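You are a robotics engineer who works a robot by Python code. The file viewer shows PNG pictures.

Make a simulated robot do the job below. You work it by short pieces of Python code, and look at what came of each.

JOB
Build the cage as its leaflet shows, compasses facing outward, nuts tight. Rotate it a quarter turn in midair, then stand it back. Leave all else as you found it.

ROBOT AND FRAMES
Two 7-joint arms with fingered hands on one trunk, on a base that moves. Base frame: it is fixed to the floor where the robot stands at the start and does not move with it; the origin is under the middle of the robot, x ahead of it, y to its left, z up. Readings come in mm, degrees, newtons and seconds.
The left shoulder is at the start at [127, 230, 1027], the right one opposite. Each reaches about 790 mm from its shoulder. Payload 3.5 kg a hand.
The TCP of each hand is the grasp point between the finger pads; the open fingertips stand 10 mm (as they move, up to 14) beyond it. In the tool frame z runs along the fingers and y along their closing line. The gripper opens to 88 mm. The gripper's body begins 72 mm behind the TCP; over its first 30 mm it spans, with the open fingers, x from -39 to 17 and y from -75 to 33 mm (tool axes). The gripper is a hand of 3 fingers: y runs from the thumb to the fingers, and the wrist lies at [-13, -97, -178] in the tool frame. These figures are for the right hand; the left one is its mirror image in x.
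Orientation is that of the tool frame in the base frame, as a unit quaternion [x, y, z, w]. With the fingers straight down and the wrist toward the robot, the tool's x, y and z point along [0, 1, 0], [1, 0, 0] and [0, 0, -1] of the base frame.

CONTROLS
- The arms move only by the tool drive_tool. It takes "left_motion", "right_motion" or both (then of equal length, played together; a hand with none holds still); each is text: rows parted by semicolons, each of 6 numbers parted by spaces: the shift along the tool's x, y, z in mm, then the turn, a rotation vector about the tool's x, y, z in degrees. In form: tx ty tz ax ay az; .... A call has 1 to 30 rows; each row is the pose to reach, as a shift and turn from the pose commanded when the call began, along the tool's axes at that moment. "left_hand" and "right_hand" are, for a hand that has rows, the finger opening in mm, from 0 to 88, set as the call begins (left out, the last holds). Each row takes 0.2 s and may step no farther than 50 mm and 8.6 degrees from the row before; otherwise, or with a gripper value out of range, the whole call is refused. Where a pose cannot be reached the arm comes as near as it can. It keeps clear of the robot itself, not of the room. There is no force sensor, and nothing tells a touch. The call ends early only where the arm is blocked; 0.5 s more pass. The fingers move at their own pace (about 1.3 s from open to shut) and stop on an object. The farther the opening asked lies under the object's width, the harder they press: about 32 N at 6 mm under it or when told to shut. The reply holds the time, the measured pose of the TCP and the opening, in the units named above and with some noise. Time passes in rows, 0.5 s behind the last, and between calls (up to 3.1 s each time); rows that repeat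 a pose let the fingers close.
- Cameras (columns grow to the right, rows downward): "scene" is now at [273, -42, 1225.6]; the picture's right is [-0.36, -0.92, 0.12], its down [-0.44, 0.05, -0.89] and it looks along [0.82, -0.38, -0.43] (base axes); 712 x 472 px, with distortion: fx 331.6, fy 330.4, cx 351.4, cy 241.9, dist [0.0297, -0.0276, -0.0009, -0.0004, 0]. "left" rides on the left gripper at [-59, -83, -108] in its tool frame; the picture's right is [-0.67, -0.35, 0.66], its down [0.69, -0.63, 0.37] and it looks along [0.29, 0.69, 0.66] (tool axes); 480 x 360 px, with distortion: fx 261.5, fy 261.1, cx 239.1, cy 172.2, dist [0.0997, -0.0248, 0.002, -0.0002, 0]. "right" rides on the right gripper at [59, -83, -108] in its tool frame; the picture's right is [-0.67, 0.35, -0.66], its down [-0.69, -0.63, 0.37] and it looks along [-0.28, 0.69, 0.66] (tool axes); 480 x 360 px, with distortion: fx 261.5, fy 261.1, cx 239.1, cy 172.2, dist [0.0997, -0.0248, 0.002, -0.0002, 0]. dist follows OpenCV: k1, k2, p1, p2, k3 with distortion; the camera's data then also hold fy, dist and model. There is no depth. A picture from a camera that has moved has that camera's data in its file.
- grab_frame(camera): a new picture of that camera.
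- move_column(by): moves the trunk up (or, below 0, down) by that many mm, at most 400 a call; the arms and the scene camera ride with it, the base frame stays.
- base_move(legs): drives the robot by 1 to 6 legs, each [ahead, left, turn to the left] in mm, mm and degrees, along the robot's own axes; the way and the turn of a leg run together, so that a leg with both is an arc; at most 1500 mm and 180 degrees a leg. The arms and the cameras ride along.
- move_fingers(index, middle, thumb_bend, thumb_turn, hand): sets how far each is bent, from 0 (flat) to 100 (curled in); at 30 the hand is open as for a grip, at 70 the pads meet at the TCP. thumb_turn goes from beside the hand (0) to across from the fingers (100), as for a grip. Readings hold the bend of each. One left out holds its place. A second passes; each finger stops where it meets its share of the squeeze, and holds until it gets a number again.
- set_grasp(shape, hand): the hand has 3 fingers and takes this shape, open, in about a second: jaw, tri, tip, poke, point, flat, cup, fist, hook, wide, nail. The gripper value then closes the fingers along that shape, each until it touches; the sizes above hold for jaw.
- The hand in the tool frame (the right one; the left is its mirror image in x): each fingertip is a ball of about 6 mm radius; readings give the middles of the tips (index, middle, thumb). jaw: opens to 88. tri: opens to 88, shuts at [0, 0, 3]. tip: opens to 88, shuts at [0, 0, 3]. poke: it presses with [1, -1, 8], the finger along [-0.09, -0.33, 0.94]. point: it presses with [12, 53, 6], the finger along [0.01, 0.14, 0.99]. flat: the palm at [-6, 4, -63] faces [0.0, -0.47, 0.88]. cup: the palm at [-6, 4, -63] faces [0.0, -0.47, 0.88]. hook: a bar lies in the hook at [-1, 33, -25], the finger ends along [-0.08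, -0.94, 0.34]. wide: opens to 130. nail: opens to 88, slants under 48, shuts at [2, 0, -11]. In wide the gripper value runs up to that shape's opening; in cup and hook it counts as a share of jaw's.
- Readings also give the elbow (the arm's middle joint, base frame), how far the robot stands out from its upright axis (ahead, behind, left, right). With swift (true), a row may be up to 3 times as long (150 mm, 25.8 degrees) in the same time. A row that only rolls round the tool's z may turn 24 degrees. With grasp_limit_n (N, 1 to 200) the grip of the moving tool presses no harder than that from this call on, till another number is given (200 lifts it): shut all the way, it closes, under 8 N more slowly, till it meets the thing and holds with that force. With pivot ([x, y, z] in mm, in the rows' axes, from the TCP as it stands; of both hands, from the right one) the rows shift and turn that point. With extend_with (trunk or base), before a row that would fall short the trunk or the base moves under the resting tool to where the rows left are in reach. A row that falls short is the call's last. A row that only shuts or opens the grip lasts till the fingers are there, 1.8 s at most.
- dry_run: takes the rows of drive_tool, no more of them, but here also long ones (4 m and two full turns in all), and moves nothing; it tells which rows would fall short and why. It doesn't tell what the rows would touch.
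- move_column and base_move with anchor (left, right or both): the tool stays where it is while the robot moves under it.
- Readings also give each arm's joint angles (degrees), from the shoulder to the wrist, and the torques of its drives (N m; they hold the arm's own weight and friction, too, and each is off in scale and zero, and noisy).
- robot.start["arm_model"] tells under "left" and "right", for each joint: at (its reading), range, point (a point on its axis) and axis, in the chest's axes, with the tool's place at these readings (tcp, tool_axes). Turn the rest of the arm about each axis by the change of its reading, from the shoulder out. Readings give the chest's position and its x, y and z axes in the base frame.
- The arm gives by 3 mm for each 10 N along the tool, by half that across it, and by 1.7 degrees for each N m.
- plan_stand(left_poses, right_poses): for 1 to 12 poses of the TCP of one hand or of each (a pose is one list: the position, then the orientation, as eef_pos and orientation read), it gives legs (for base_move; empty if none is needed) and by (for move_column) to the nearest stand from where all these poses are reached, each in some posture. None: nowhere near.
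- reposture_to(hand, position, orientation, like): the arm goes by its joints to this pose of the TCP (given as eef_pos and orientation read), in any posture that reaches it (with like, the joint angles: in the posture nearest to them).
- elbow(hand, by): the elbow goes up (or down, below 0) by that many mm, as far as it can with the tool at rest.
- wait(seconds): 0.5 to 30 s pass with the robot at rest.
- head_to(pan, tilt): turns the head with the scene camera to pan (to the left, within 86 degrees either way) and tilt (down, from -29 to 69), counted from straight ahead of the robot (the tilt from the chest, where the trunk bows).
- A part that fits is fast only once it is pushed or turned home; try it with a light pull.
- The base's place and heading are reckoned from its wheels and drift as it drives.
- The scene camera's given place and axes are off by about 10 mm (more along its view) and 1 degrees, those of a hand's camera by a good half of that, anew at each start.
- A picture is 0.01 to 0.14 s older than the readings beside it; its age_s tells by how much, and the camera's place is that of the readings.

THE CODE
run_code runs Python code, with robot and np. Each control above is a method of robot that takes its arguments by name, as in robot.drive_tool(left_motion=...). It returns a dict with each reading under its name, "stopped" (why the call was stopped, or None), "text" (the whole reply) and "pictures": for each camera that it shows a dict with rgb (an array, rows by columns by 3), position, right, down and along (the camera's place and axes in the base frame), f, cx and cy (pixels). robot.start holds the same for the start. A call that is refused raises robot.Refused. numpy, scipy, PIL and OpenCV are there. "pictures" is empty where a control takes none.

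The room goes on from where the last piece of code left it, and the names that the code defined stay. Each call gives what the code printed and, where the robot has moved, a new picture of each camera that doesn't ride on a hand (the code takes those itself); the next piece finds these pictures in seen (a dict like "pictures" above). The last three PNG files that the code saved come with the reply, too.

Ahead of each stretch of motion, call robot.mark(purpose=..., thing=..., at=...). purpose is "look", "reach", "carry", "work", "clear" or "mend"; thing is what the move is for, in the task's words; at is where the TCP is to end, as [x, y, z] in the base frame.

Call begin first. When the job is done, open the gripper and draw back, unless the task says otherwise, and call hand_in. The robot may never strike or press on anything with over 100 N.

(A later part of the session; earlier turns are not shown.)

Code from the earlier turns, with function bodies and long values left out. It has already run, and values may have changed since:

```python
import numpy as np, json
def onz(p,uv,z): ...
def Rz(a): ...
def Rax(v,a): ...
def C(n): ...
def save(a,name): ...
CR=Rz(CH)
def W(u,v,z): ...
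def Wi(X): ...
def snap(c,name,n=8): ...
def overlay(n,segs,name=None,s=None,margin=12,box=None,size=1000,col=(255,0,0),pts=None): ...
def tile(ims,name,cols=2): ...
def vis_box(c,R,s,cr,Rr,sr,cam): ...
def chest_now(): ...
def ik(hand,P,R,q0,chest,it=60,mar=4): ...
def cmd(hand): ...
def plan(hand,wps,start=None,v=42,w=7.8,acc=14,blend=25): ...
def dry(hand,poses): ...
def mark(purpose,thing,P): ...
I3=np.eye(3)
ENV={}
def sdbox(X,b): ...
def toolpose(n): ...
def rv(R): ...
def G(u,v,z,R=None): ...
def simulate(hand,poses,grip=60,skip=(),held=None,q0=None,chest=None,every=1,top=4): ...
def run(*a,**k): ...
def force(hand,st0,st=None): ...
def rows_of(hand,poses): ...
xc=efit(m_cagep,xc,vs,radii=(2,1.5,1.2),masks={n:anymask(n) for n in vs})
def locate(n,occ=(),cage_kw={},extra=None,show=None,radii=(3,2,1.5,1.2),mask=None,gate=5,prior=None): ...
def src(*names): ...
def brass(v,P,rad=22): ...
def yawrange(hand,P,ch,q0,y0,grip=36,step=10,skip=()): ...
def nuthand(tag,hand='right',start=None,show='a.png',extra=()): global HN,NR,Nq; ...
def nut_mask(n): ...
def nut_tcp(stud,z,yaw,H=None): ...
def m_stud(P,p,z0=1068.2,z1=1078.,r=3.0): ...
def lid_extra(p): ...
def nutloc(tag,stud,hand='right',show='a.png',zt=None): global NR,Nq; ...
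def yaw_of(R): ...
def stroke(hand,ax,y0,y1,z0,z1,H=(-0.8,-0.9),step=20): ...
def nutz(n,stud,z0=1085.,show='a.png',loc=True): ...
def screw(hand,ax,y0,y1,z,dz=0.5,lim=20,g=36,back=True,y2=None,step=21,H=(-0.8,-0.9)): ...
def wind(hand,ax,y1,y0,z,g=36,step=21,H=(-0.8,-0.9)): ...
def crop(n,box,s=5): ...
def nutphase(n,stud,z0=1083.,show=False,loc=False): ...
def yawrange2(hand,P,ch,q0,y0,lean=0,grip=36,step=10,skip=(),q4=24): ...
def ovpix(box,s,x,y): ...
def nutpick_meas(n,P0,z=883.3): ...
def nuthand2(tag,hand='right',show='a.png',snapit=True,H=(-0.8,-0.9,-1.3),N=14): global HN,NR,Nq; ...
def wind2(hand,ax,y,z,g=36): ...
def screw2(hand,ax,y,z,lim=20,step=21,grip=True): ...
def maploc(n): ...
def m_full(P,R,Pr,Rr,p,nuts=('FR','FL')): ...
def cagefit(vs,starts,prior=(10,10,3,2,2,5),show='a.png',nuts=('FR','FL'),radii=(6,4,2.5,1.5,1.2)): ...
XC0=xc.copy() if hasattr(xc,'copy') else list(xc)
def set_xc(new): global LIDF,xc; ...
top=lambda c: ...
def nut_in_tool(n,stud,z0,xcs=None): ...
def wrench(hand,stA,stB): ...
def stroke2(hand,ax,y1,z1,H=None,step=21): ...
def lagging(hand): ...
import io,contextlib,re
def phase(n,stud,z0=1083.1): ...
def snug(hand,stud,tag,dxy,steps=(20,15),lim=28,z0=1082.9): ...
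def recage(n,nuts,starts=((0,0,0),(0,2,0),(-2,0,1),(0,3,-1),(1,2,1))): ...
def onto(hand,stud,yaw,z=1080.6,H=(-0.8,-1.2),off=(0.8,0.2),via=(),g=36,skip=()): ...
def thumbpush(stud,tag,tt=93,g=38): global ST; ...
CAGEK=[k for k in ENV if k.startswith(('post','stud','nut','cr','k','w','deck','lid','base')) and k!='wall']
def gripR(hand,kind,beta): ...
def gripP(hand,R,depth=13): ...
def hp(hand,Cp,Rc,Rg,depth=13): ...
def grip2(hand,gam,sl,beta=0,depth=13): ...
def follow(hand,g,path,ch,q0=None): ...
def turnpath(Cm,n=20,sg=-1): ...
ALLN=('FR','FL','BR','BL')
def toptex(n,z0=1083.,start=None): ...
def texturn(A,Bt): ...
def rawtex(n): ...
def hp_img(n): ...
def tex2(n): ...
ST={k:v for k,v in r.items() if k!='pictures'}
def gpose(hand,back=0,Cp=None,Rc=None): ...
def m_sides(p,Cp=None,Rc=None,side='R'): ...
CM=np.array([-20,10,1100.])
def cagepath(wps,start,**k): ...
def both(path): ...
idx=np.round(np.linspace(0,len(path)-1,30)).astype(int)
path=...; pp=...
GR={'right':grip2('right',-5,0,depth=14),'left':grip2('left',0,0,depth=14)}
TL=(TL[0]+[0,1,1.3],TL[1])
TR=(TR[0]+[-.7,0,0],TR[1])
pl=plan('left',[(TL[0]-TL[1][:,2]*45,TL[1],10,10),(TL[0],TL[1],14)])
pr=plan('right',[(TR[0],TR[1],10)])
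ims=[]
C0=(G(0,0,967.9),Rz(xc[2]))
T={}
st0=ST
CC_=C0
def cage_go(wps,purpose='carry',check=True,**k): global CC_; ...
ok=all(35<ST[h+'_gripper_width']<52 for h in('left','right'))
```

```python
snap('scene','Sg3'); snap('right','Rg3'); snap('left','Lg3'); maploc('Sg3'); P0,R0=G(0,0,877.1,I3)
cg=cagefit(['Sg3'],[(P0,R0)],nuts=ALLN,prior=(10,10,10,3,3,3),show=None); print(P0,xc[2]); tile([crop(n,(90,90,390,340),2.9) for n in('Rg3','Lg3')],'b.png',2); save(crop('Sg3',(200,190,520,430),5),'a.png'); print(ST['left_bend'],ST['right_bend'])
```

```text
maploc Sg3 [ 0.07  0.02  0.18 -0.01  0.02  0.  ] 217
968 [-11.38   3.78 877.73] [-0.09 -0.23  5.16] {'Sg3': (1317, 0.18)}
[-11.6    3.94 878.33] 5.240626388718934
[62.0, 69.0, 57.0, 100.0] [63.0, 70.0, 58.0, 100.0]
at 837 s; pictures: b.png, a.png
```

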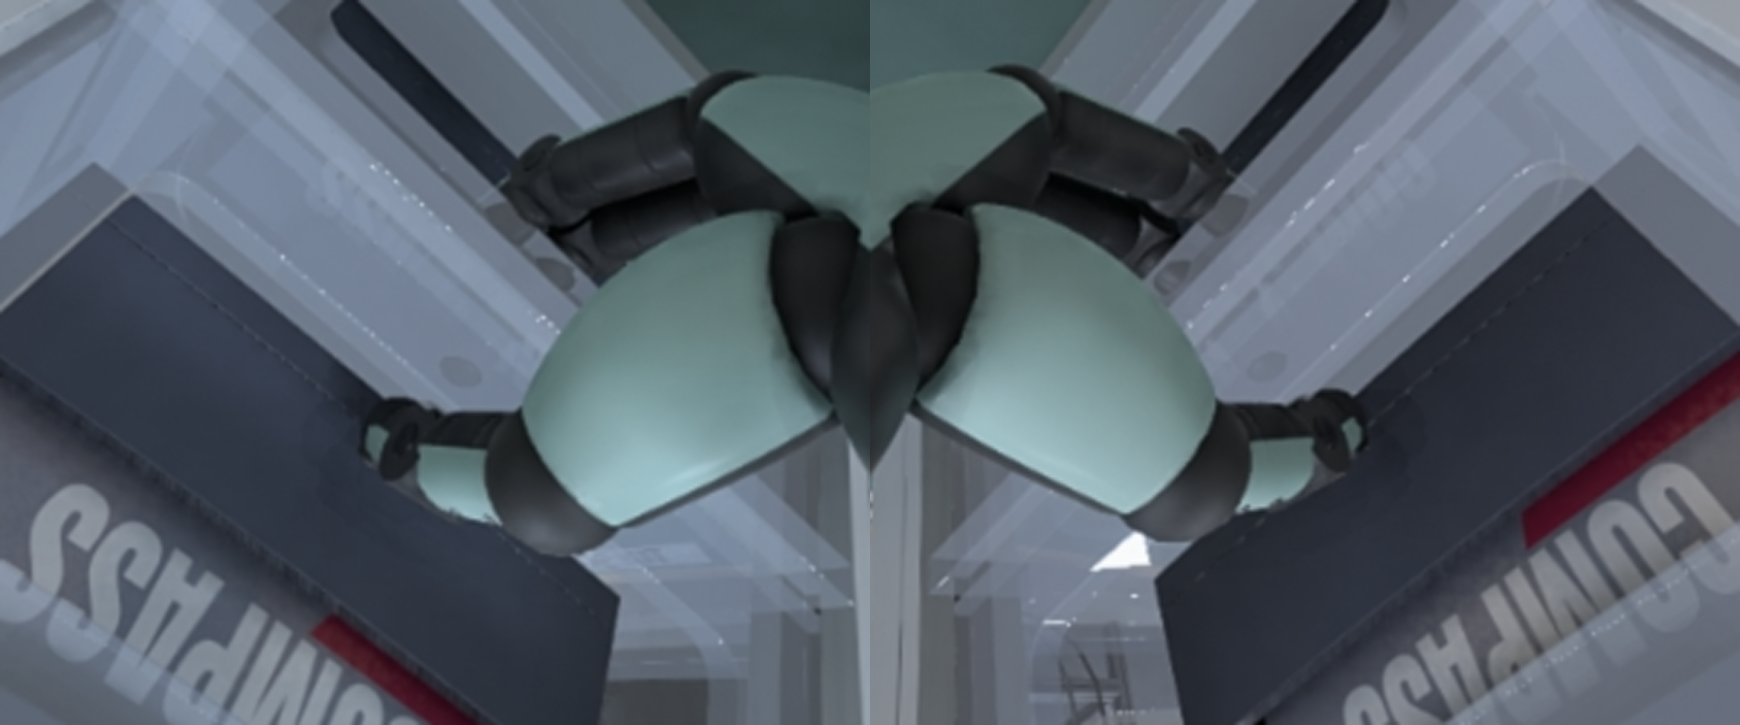

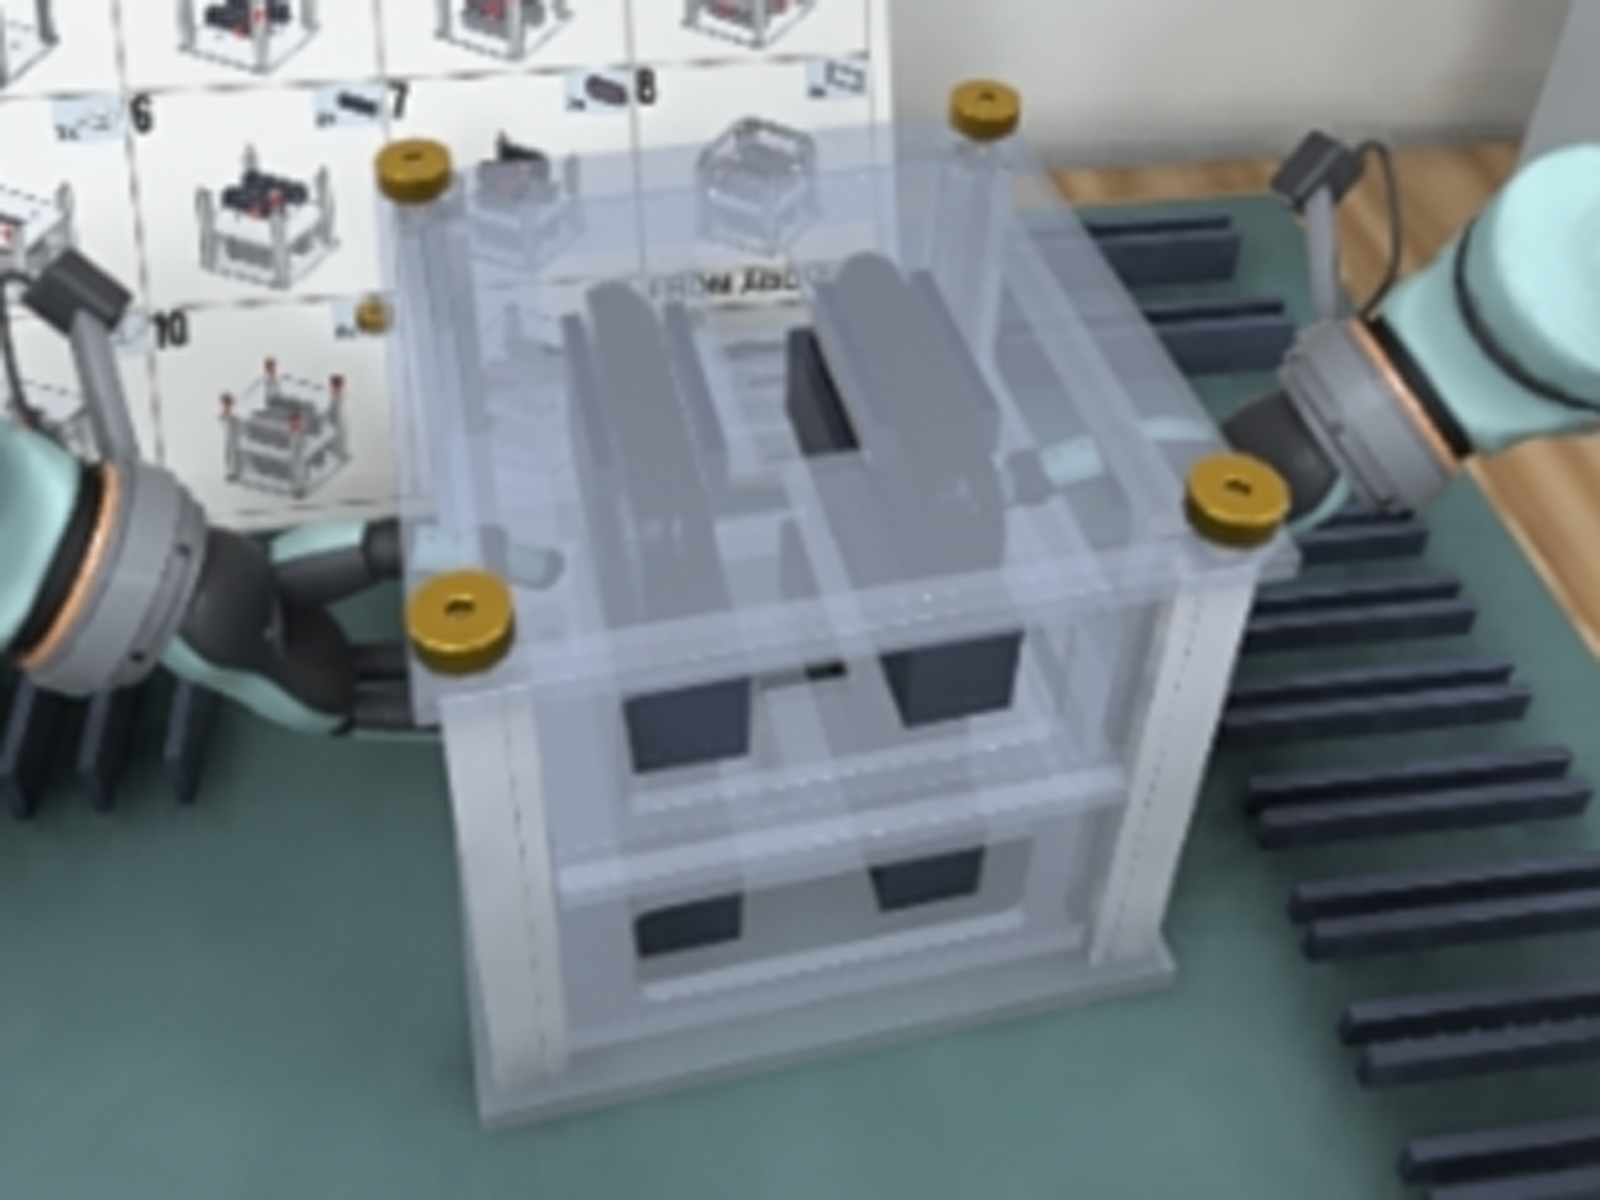

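```python
for h in GR: GR[h]=(GR[h][0]+GR[h][1][:,2]*2.0,GR[h][1])
st0=ST; cage_go([(C0[0]+[0,0,20],C0[1],5)],check=False); print('F',force('left',st0),force('right',st0))
snap('scene','Sg4'); maploc('Sg4'); P0,R0=G(0,0,877.1,I3)
cg=cagefit(['Sg4'],[(P0+[0,0,d],R0) for d in(6,10,14,18)],nuts=ALLN,prior=(10,10,10,3,3,3)); print(cg[0]-P0)
```

```text
t=839.0 left at [-16.94  76.45 984.  ] meas-cmd [ 1.48 -2.78 -5.93] [0.   0.08 0.25] grip 26.2 q [ 73.  54. -72.  97. 129. -43. 143.] elbow [-226.  477. 1138.]
t=839.0 right at [ -3.82 -68.31 981.9 ] meas-cmd [ 0.77  1.9  -6.73] [-0.22  0.42  0.37] grip 24.0 q [ 63.  62. -59.  86. 150. -69. 126.] elbow [-271. -385. 1122.]
tips [[-4.5, 21.6, 1.9], [11.8, 12.1, 1.0], [0.1, -12.3, -1.2]] [[6.6, 18.8, 2.4], [-8.8, 10.0, 2.0], [0.9, -12.6, -1.2]]
F [ 0.81 -2.21 16.1 ] [ 5.25  3.19 25.35]
maploc Sg4 [ 0.04  0.02  0.04 -0.01  0.02  0.01] 212
964 [-13.18   4.44 886.56] [0.06 1.19 5.05] {'Sg4': (1292, 0.17)}
954 [-13.53   4.45 886.77] [0.08 1.45 5.05] {'Sg4': (1298, 0.18)}
954 [-13.53   4.46 886.78] [0.08 1.45 5.06] {'Sg4': (1298, 0.18)}
[-1.58  0.5   8.23]
at 839 s; pictures: scene, a.png
```

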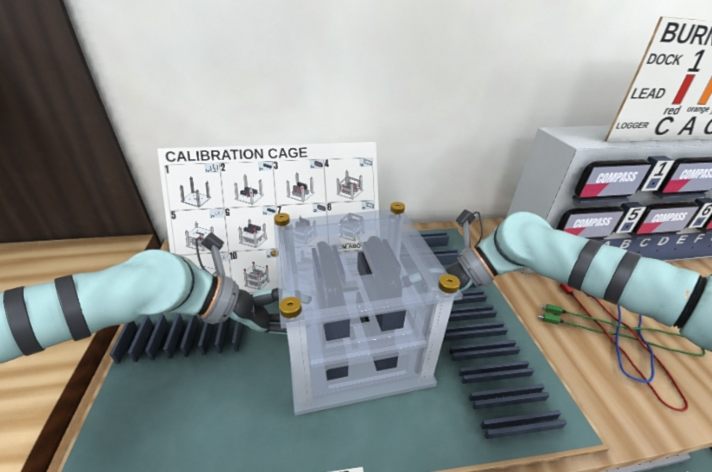

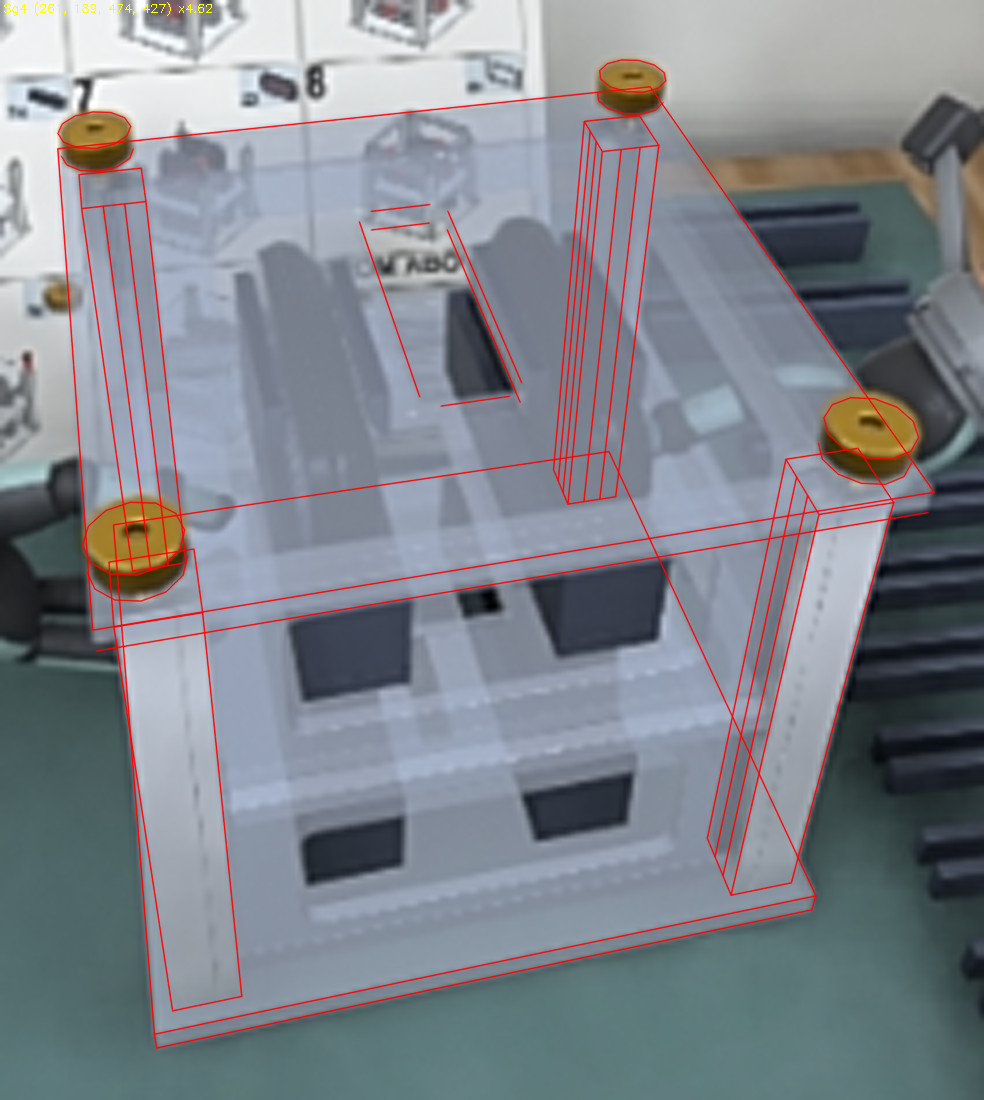

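```python
CM=np.array([-20,8,1112.])
cage_go([(CM,I3,25,0),(CM,Rax([0,1,0],-45),42,0)],purpose='work',w=4.5)
def cagenow(tag,Cp=None,Rc=None,show='a.png',sag=12):
    n='S'+tag; snap('scene',n); maploc(n); Cp,Rc=CC_ if Cp is None else (Cp,Rc); st=[]
    for da in(0,-4,4,-8,8):
        for dz in(-sag,-sag-6):
            Rr=Rax([0,1,0],da)@Rc; st.append((Cp+[0,0,dz]+Rr@[0,0,877.1-967.9],Rr))
    c=cagefit([n],st,nuts=ALLN,prior=(10,10,10,5,5,5),show=show); ctr=c[0]+c[1]@[0,0,967.9-877.1]
    pts=np.array([[a*111,b*111,z] for a in(-1,1) for b in(-1,1) for z in(-100,100)]); print('centre',ctr,'minus cmd',ctr-Cp,'turn',rv(c[1]),'lowest',round((pts@c[1].T+ctr)[:,2].min())); return ctr,c[1]
cn=cagenow('g5')
```

```text
dry left 19 every row is in reach
dry right 19 every row is in reach
t=845.7 left at [ -17.98   81.21 1106.2 ] meas-cmd [ 2.52 -2.39 -6.43] [-0.22  0.75 -0.21] grip 26.2 q [ 77.  64. -66. 113.  89. -28. 143.] elbow [-251.  506. 1180.]
t=845.7 right at [ -16.66  -64.47 1105.3 ] meas-cmd [ 2.84  2.02 -6.5 ] [-0.07  0.57 -0.23] grip 24.1 q [ 55.  76. -46. 113. 118. -31. 112.] elbow [-330. -429. 1153.]
tips [[-7.4, 19.2, 1.9], [12.1, 13.1, 2.1], [1.8, -13.0, -0.9]] [[6.6, 18.8, 2.4], [-9.6, 11.0, 1.8], [-1.9, -12.5, -0.6]]
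maploc Sg5 [ 0.05  0.02  0.1  -0.01  0.02 -0.  ] 88
1214 [  49.61    7.48 1036.05] [  0.08 -46.06  -0.47] {'Sg5': (1700, 0.2)}
1191 [  49.34    7.51 1035.85] [  0.09 -45.94  -0.49] {'Sg5': (1668, 0.2)}
944 [  42.77    7.16 1032.45] [ -0.05 -43.52  -0.65] {'Sg5': (1529, 0.31)}
centre [ -15.78    7.64 1099.06] minus cmd [  4.22  -0.36 -12.94] turn [  0.08 -46.06  -0.47] lowest 949
at 846 s; pictures: scene, a.png
```

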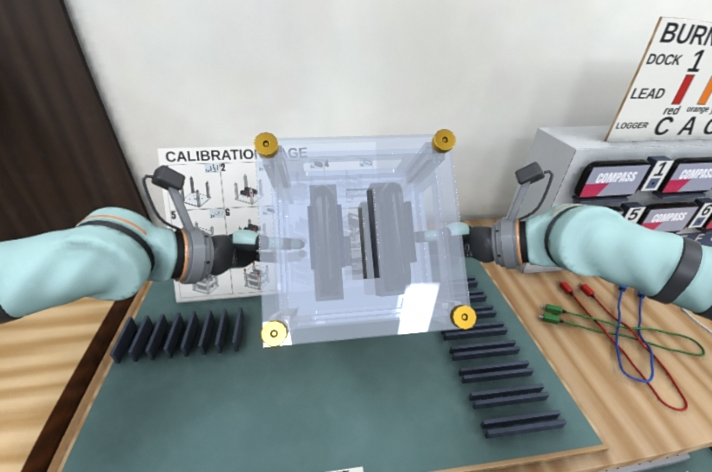

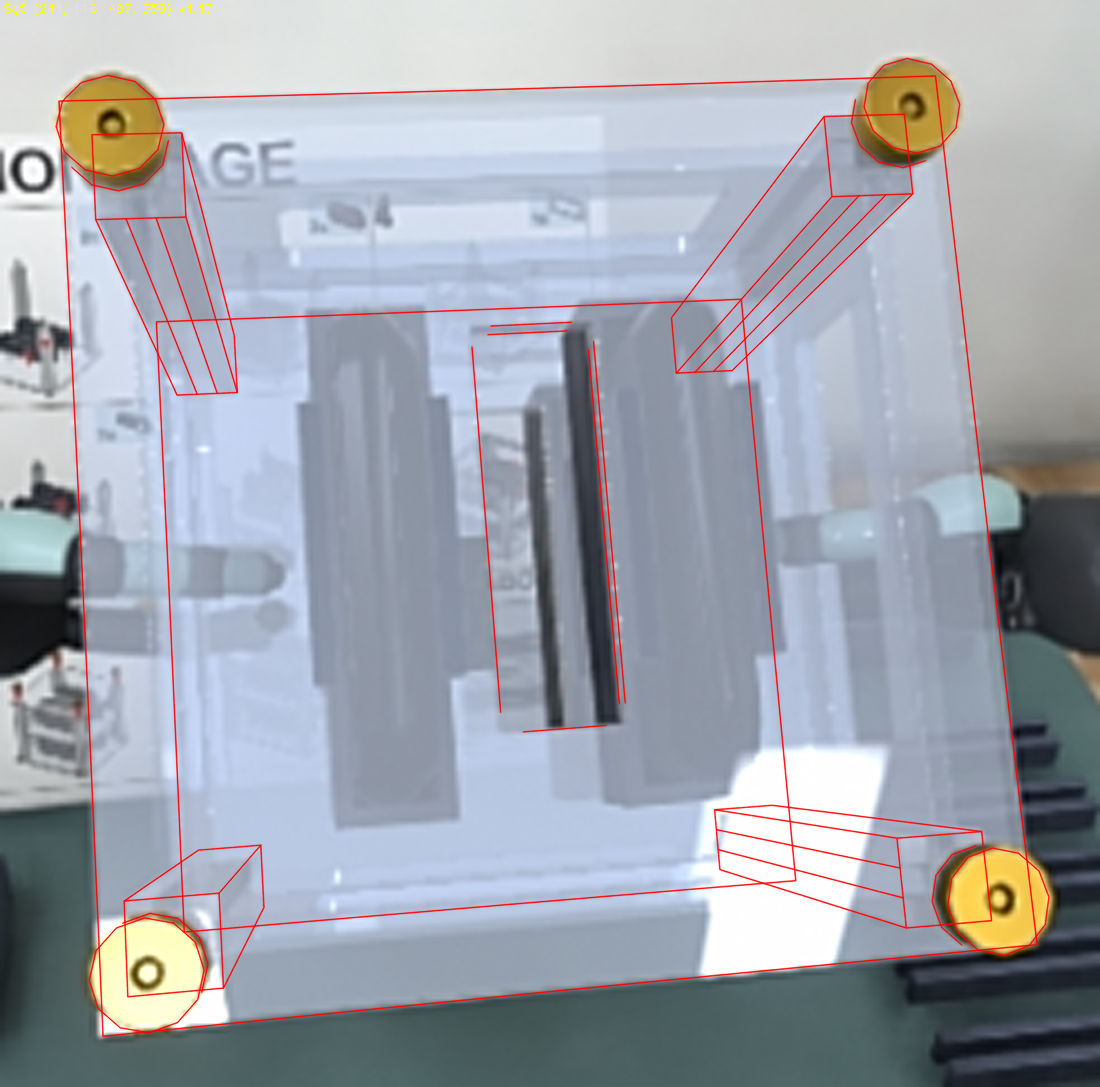

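```python
cage_go([(CM,Rax([0,1,0],-91),42,0)],purpose='work',w=4.5)
cn=cagenow('g6'); snap('right','Rg6'); snap('left','Lg6'); tile([crop(n,(0,0,480,360),1.8) for n in('Rg6','Lg6')],'b.png',2)
```

```text
dry left 13 every row is in reach
dry right 13 every row is in reach
t=851.1 left at [ -18.18   80.42 1106.3 ] meas-cmd [ 2.62 -3.17 -5.78] [-0.36  0.68  0.1 ] grip 25.8 q [ 50.  51. -44. 114.  30. -16. 135.] elbow [-279.  495. 1053.]
t=851.1 right at [ -16.42  -63.29 1104.3 ] meas-cmd [ 3.09  3.2  -7.92] [ 0.2   0.53 -0.31] grip 23.8 q [ 30.  51. -18. 111. 114. -23.  53.] elbow [-357. -389. 1002.]
tips [[-7.0, 17.6, 2.5], [11.4, 12.0, 1.3], [2.5, -12.9, -1.4]] [[7.1, 17.6, 2.2], [-8.9, 10.9, 1.6], [-2.7, -14.4, -1.2]]
maploc Sg6 [ 0.07  0.02  0.11 -0.01  0.01  0.01] 115
1099 [  77.95    7.94 1104.29] [  0.57 -92.79  -0.46] {'Sg6': (1516, 0.19)}
832 [  75.79    7.39 1107.39] [  0.19 -95.78  -0.64] {'Sg6': (1198, 0.22)}
822 [  75.8     7.43 1107.37] [  0.21 -95.78  -0.63] {'Sg6': (1200, 0.23)}
centre [ -12.74    7.86 1099.87] minus cmd [  7.26  -0.14 -12.13] turn [  0.57 -92.79  -0.46] lowest 983
at 854 s; pictures: scene, a.png, b.png
```

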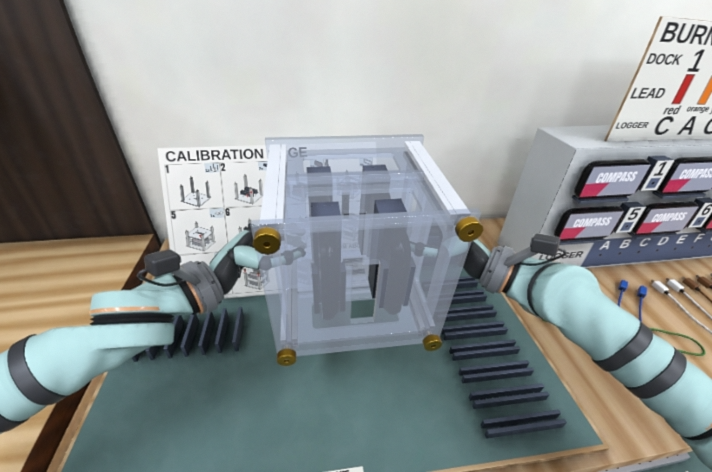

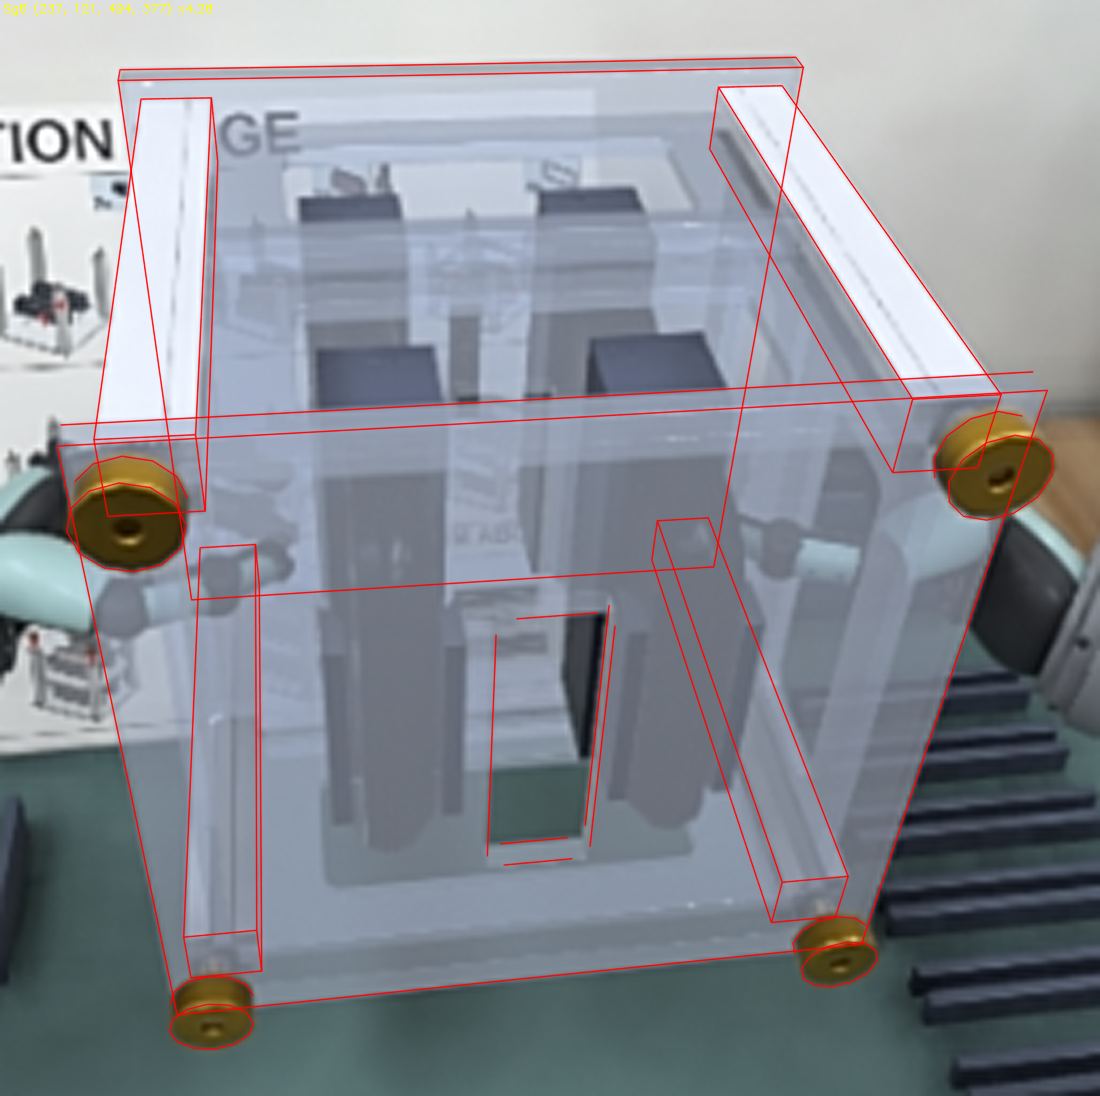

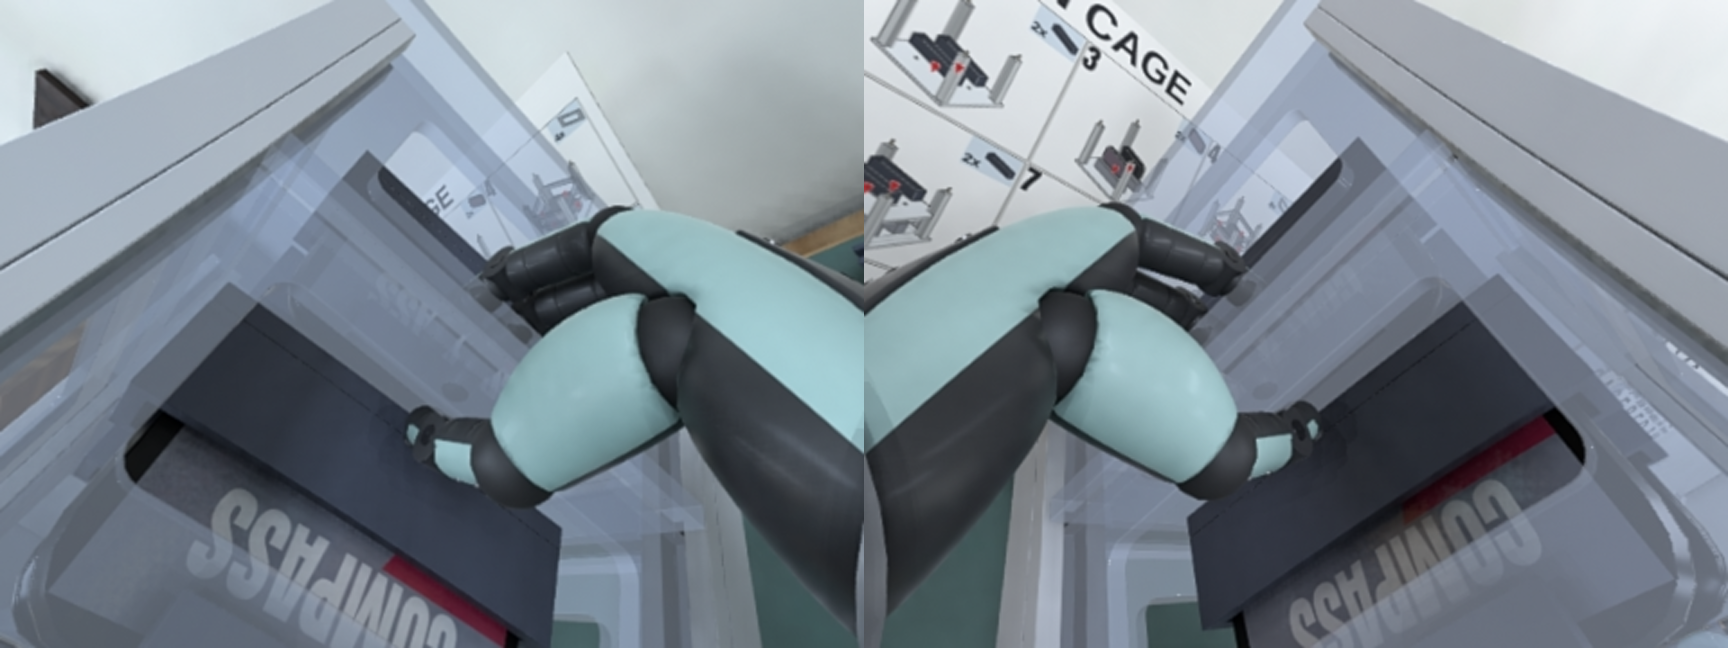

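```python
GOAL=np.array([-3.0,2.35,967.9+1.23])
cage_go([(CM,Rax([0,1,0],-15),42,40),(GOAL+[0,0,60],I3,25,20),(GOAL+[-2,0,28],I3,15)],purpose='carry',w=5)
cn=cagenow('g7'); print(cn[0]-GOAL)
```

```text
dry left 25 every row is in reach
dry right 25 every row is in reach
t=861.6 left at [ -2.39  74.32 992.1 ] meas-cmd [ 2.52 -3.63 -5.83] [-0.33 -0.06 -0.21] grip 25.8 q [ 74.  51. -70.  88. 139. -52. 135.] elbow [-221.  461. 1133.]
t=861.6 right at [ -3.14 -67.68 992.1 ] meas-cmd [ 1.65  4.45 -4.53] [0.18 0.14 0.01] grip 23.1 q [ 61.  65. -58.  91. 145. -62. 130.] elbow [-279. -394. 1128.]
tips [[-7.6, 20.3, 2.1], [12.7, 12.4, 1.8], [1.3, -10.9, -1.2]] [[6.4, 18.9, 1.7], [-8.3, 10.2, 2.1], [-1.6, -10.7, -0.8]]
maploc Sg7 [ 0.06  0.02  0.13 -0.01  0.02  0.  ] 179
1014 [ -3.9    3.   894.28] [ 0.26 -1.23 -0.66] {'Sg7': (1379, 0.18)}
1001 [ -3.89   2.99 894.27] [ 0.26 -1.23 -0.67] {'Sg7': (1381, 0.19)}
899 [ -6.04   3.12 895.44] [ 0.31  0.35 -0.71] {'Sg7': (1330, 0.24)}
centre [ -5.86   2.6  985.06] minus cmd [ -0.86   0.25 -12.07] turn [ 0.26 -1.23 -0.66] lowest 882
[-2.86  0.25 15.93]
at 862 s; pictures: scene, a.png
```

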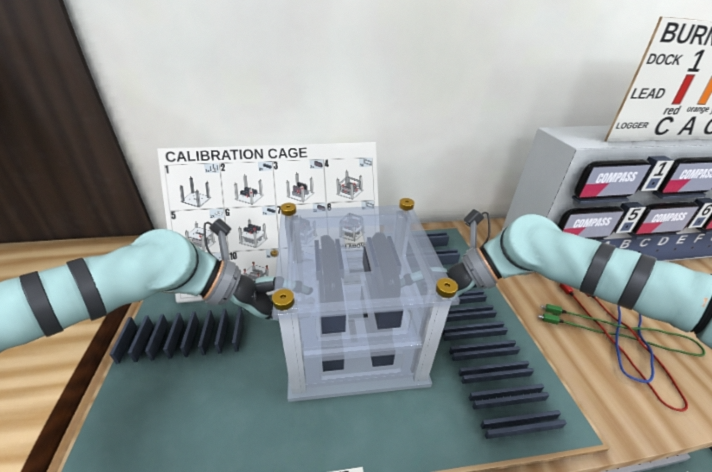

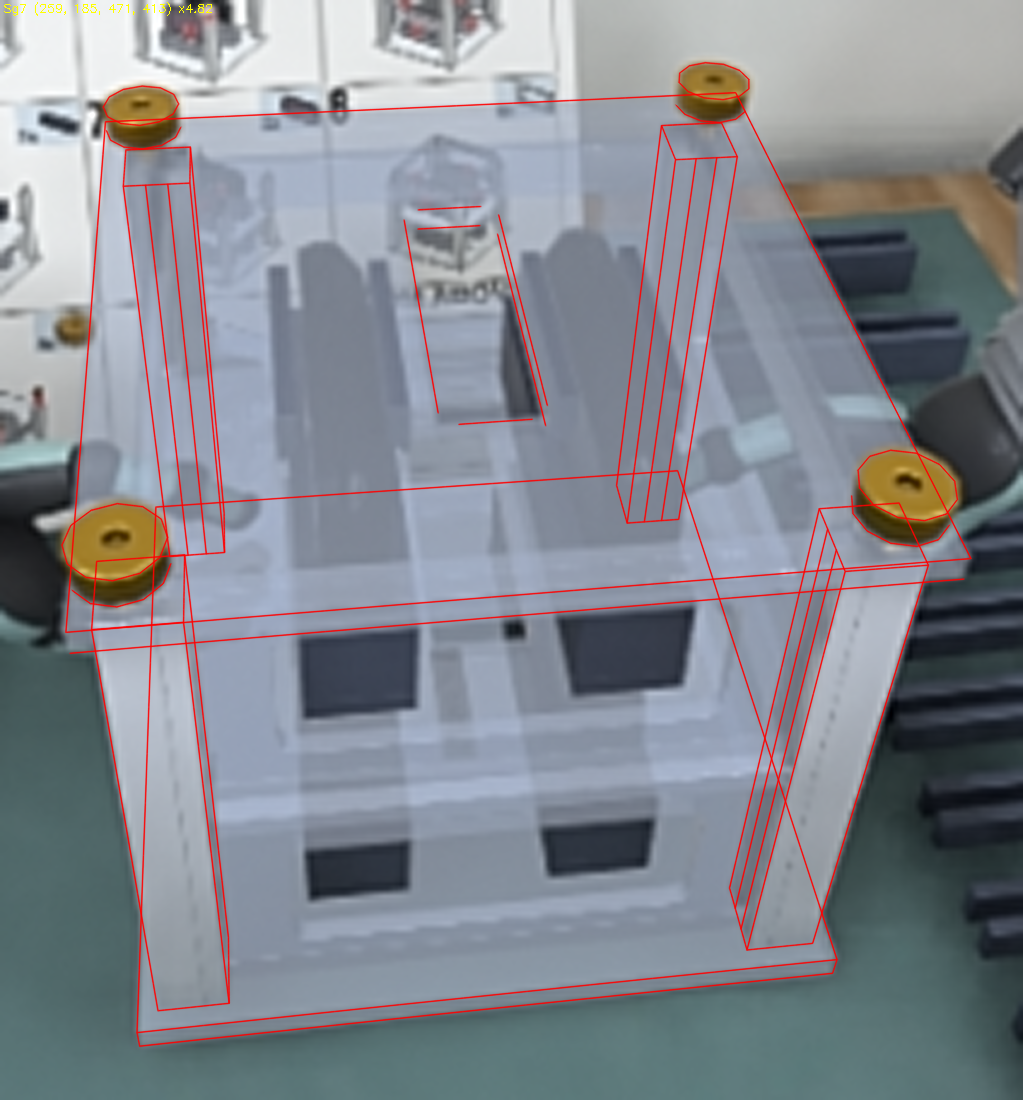

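```python
Rf=Rz(0.7)@Rax([0,1,0],1.0)
cage_go([(GOAL+[1,0,17],Rf,5,3),(GOAL+[1,0,0],Rf,3.5)],purpose='carry',check=False)
cn=cagenow('g8',sag=0,show=None); print(cn[0]-GOAL)
```

```text
t=864.0 left at [ -4.88  73.71 973.4 ] meas-cmd [-2.06 -4.23  3.47] [ 0.29 -0.28  0.07] grip 24.4 q [ 73.  49. -72.  86. 139. -51. 133.] elbow [-216.  453. 1126.]
t=864.0 right at [ -2.6  -67.35 970.6 ] meas-cmd [-1.71  4.78  1.97] [-0.62  0.04 -0.04] grip 22.2 q [ 62.  62. -60.  86. 146. -63. 128.] elbow [-276. -384. 1119.]
tips [[-8.2, 17.2, 2.5], [9.3, 9.9, 1.4], [-1.0, -13.2, -1.0]] [[7.1, 16.5, 1.8], [-9.0, 7.9, 1.5], [0.0, -13.6, -1.0]]
maploc Sg8 [ 0.08  0.01  0.17 -0.01  0.02 -0.  ] 192
942 [ -3.04   2.22 877.24] [-0.09 -0.63  0.17] {'Sg8': (1281, 0.18)}
942 [ -3.04   2.22 877.25] [-0.09 -0.64  0.17] {'Sg8': (1281, 0.18)}
940 [ -3.04   2.24 877.27] [-0.09 -0.65  0.17] {'Sg8': (1278, 0.18)}
centre [ -4.04   2.36 968.04] minus cmd [-2.04  0.01 -1.09] turn [-0.09 -0.63  0.17] lowest 867
[-1.04  0.01 -1.09]
at 864 s; pictures: scene
```

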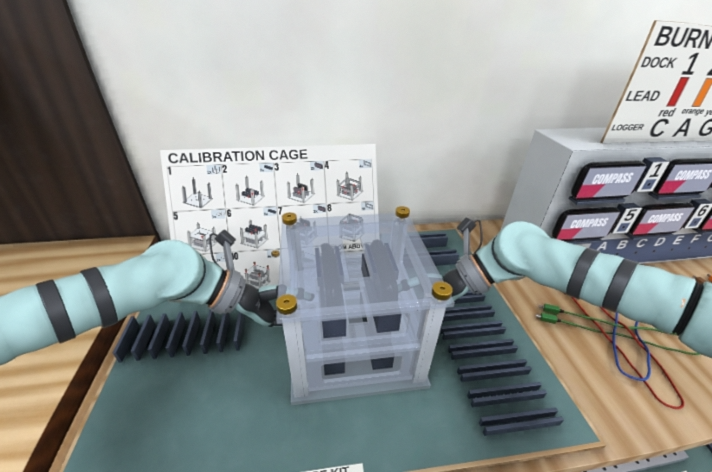

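```python
T={h:cmd(h) for h in('left','right')}
E={h:(T[h][0]-T[h][1][:,2]*150+[-25,0,45],T[h][1]) for h in T}
mark('clear','cage',E['right'][0]); run(left=[T['left']]*3,right=[T['right']]*3,lg=68,rg=68); print(ST['left_fingertips'],ST['right_fingertips'])
assert all(ST[h+'_gripper_width']>63 for h in T)
with contextlib.redirect_stdout(io.StringIO()): set_xc([-3.3,2.4,0.3,XC0[3]])
pp={h:plan(h,[(T[h][0]-T[h][1][:,2]*60,T[h][1],14,15),(E[h][0],E[h][1],35)]) for h in T}
for h in T: simulate(h,pp[h],grip=68,skip=('wL','wL2','wR','wR2')); assert dry(h,pp[h])
run(left=pp['left'],right=pp['right'])
snap('scene','Sz'); snap('right','Rz'); snap('left','Lz'); maploc('Sz'); c=cagefit(['Sz'],[G(0,0,877.1,I3)],nuts=ALLN,show=None)
save(crop('Sz',(150,130,600,460),3.6),'a.png'); tile([crop(n,(0,0,480,360),1.8) for n in('Rz','Lz')],'b.png',2)
```

```text
t=866.1 left at [ -2.74  77.28 969.5 ] meas-cmd [ 0.08 -0.66 -0.43] [0.15 0.05 0.07] grip 66.6 q [ 73.  50. -72.  86. 140. -52. 133.] elbow [-219.  454. 1125.]
t=866.1 right at [ -1.19 -72.45 969.5 ] meas-cmd [-0.3  -0.32  0.87] [-0.03  0.23  0.04] grip 69.1 q [ 61.  62. -60.  86. 147. -64. 127.] elbow [-278. -386. 1116.]
[[-7.5, 38.8, 4.1], [7.6, 39.3, 4.5], [0.2, -40.1, 2.8]] [[8.0, 40.0, 2.8], [-8.2, 40.4, 2.0], [0.0, -40.9, 3.5]]
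sim 9 rows, ik err 0.0 q [ 65.  71. -63.  92. 156. -67. 125.] elbow [-290.  544. 1157.] [(21, 'thumb1', 'cr4', 0), (24, 'idx1', 'cr2', 0), (27, 'mid1', 'k2', 0), (27, 'thumb1', 'k4', 0)]
dry left 9 every row is in reach
sim 9 rows, ik err 0.0 q [ 47.  77. -43.  82. 162. -87. 124.] elbow [-345. -438. 1137.] [(17, 'thumb1', 'cr3', 0), (22, 'mid1', 'cr1', 0), (23, 'thumb1', 'k3', 0), (24, 'mid1', 'k1', 0)]
dry right 9 every row is in reach
t=868.3 left at [ -29.2   225.84 1014.8 ] meas-cmd [ 0.45 -2.09 -0.13] [0.15 0.05 0.07] grip 66.6 q [ 63.  71. -60.  93. 154. -68. 127.] elbow [-294.  550. 1154.]
t=868.3 right at [ -36.52 -221.52 1012.9 ] meas-cmd [ 0.61  0.18 -0.95] [-0.12  0.15 -0.04] grip 68.5 q [ 44.  74. -35.  83. 159. -90. 128.] elbow [-350. -435. 1123.]
maploc Sz [ 0.1   0.01  0.15 -0.01  0.02  0.  ] 228
1170 [ -3.95   2.47 877.93] [ 0.01 -0.03  0.2 ] {'Sz': (1638, 0.2)}
at 868 s; pictures: scene, a.png, b.png
```

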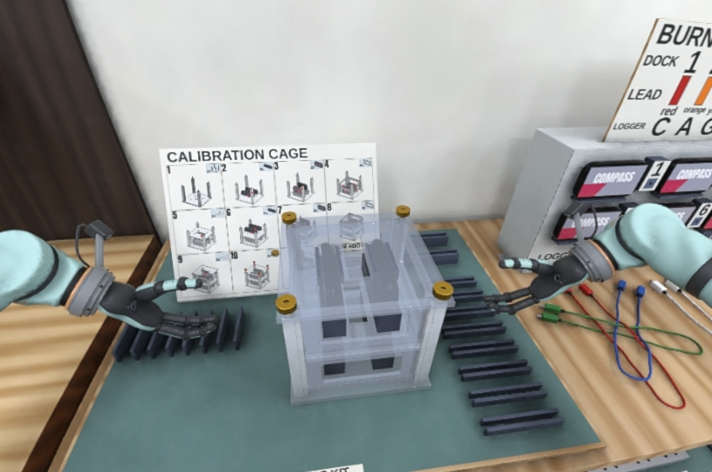

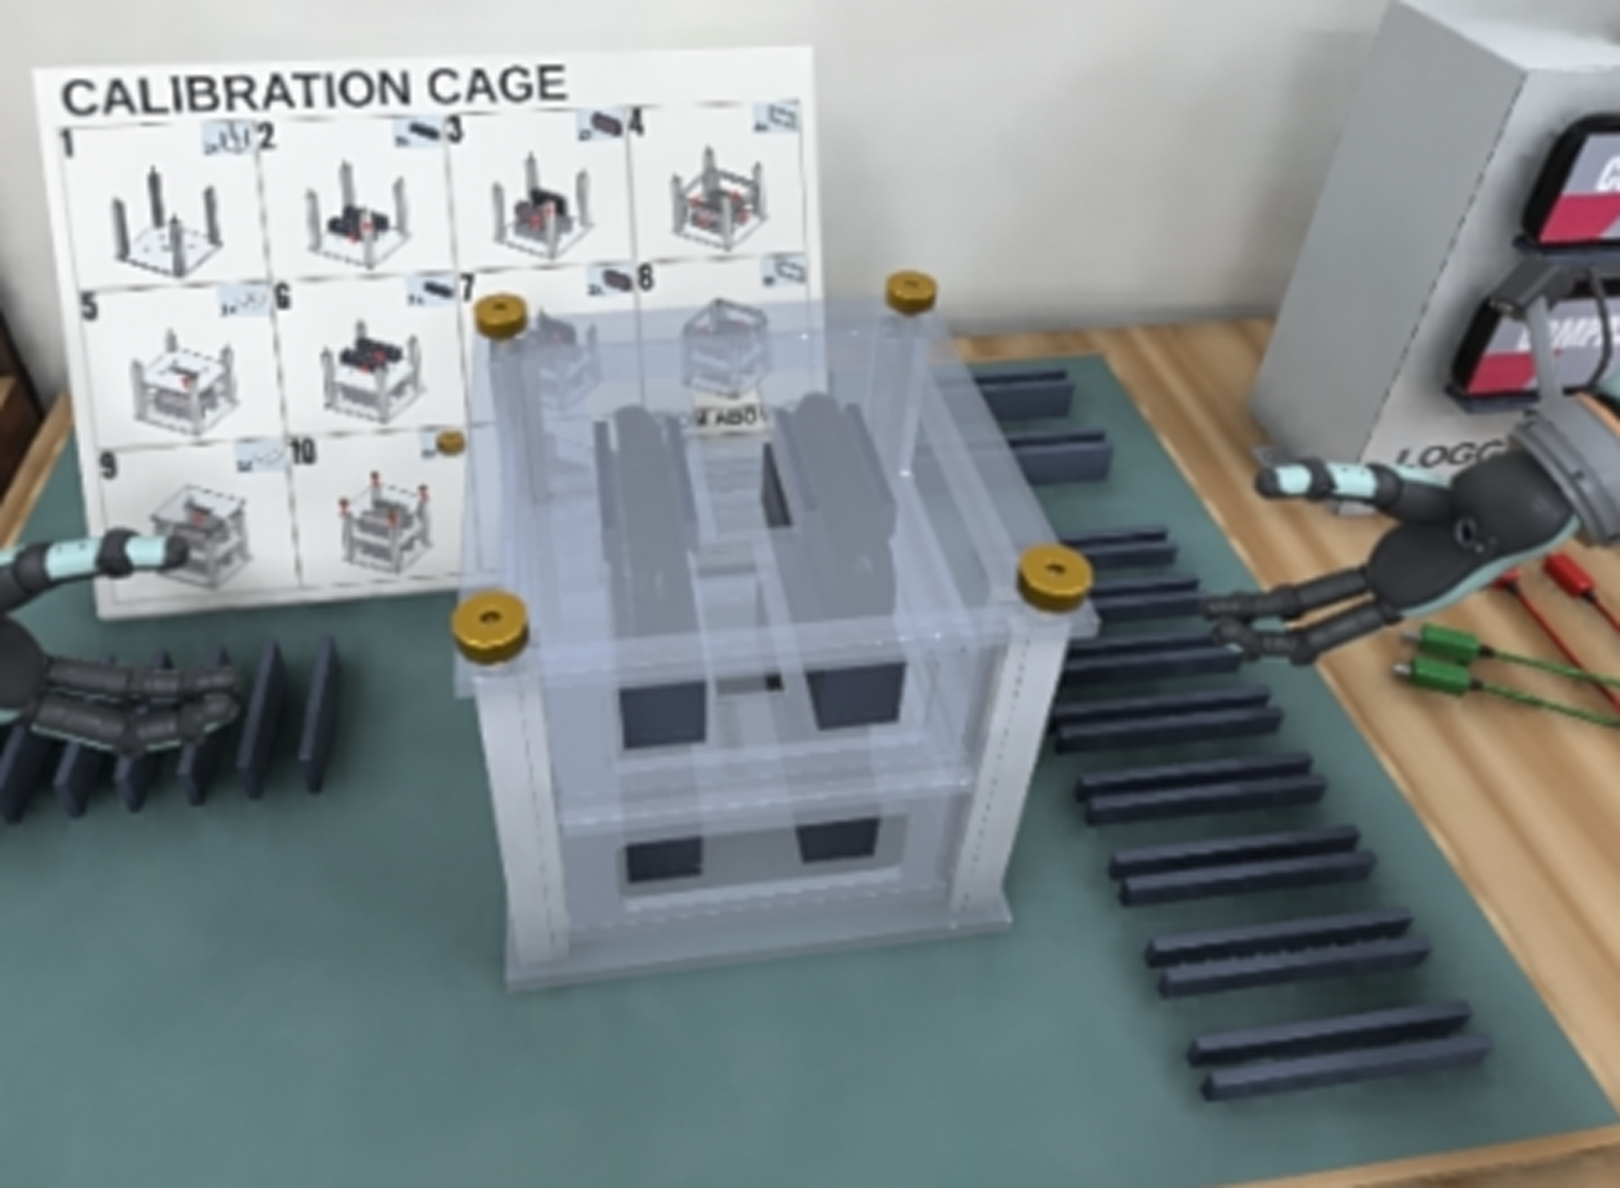

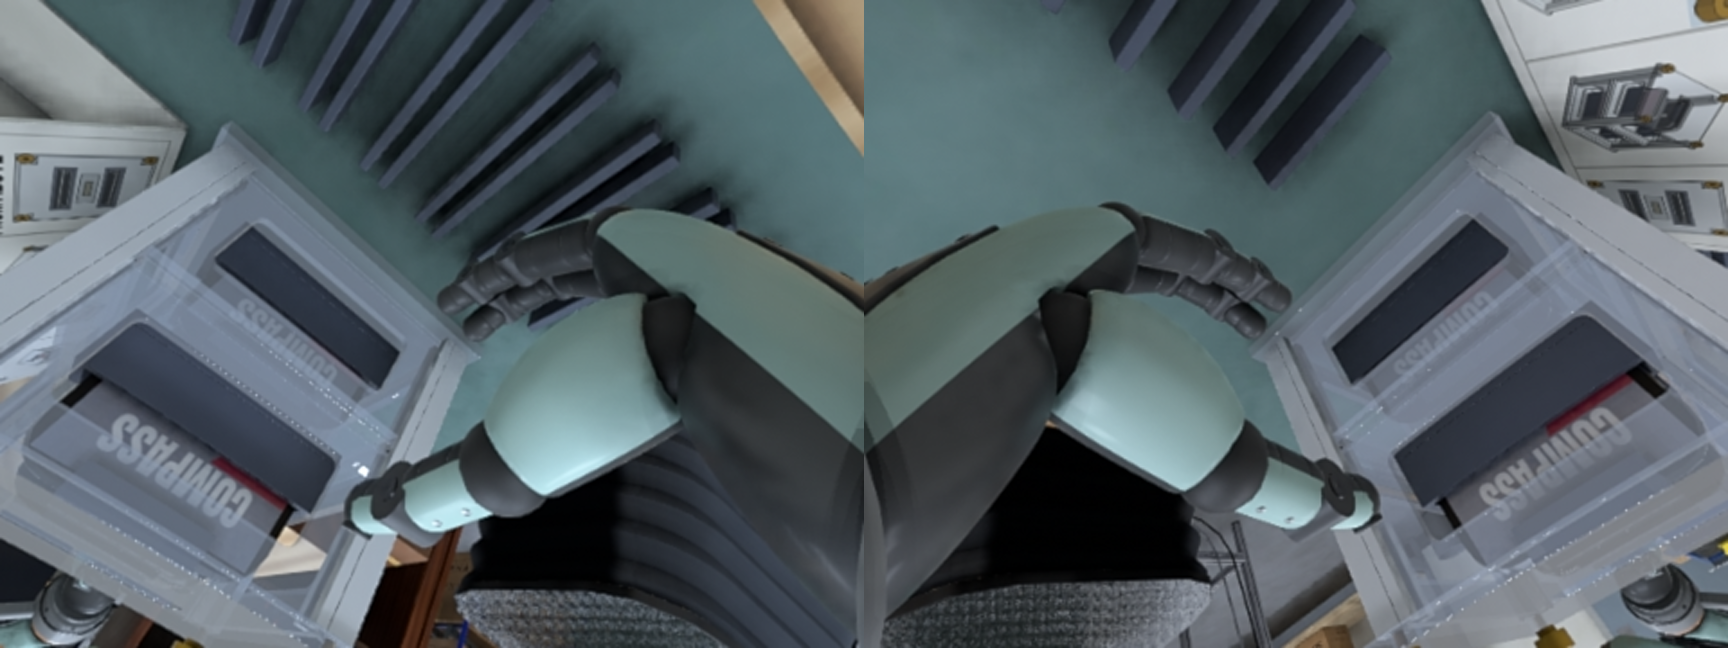

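```python
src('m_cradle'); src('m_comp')
with contextlib.redirect_stdout(io.StringIO()): set_xc([-3.95,2.45,0.33,XC0[3]])
ims=[]
for n,sd,ks in(('Rz','R',('cr1','cr3','k1','k3')),('Lz','L',('cr2','cr4','k2','k4'))):
    locate(n,[],extra=lambda p:lid_extra(p)[:-8]+m_sides(p,side=sd)); p=C(n); S=[]
    for k in ks:
        P,R,Sz=ENV[k]; S+=vis_box(W(*P),CR@R,Sz,W(*P),CR@R,Sz,p['position'])
    ims.append(overlay(n,S,box=(0,90,260,360) if sd=='R' else (220,90,480,360),size=880))
tile(ims,'a.png',2)
tile([crop('S0',(350,0,712,472),1.9),crop('Sz',(400,0,712,472),1.9)],'b.png',2)
```

```text
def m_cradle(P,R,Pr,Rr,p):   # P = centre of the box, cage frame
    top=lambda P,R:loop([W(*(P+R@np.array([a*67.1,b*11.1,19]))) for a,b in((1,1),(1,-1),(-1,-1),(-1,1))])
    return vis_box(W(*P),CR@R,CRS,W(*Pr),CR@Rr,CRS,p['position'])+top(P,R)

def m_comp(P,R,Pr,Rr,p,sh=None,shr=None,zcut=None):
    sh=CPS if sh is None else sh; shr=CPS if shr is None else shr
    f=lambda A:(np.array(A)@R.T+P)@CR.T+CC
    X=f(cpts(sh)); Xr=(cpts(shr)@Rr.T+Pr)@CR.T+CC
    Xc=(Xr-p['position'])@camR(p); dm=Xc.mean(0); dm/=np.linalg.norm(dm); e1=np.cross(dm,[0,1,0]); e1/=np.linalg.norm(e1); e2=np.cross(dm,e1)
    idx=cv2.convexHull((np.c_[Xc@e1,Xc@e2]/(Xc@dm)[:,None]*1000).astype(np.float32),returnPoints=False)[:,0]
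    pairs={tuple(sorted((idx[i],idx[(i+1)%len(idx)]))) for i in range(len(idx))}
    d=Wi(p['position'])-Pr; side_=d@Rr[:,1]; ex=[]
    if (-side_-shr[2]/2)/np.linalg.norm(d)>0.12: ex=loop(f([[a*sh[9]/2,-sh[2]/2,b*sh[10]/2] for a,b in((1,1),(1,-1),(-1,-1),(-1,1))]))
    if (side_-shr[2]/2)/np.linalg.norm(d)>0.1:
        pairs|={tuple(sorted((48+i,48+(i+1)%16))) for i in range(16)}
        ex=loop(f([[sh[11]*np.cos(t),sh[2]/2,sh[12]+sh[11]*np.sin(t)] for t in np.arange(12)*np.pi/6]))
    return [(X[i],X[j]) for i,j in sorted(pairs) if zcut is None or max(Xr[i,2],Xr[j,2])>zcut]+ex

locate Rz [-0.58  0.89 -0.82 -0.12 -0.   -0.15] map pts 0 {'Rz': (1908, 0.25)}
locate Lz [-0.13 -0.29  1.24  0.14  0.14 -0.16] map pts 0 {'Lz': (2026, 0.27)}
at 868 s; pictures: a.png, b.png
```

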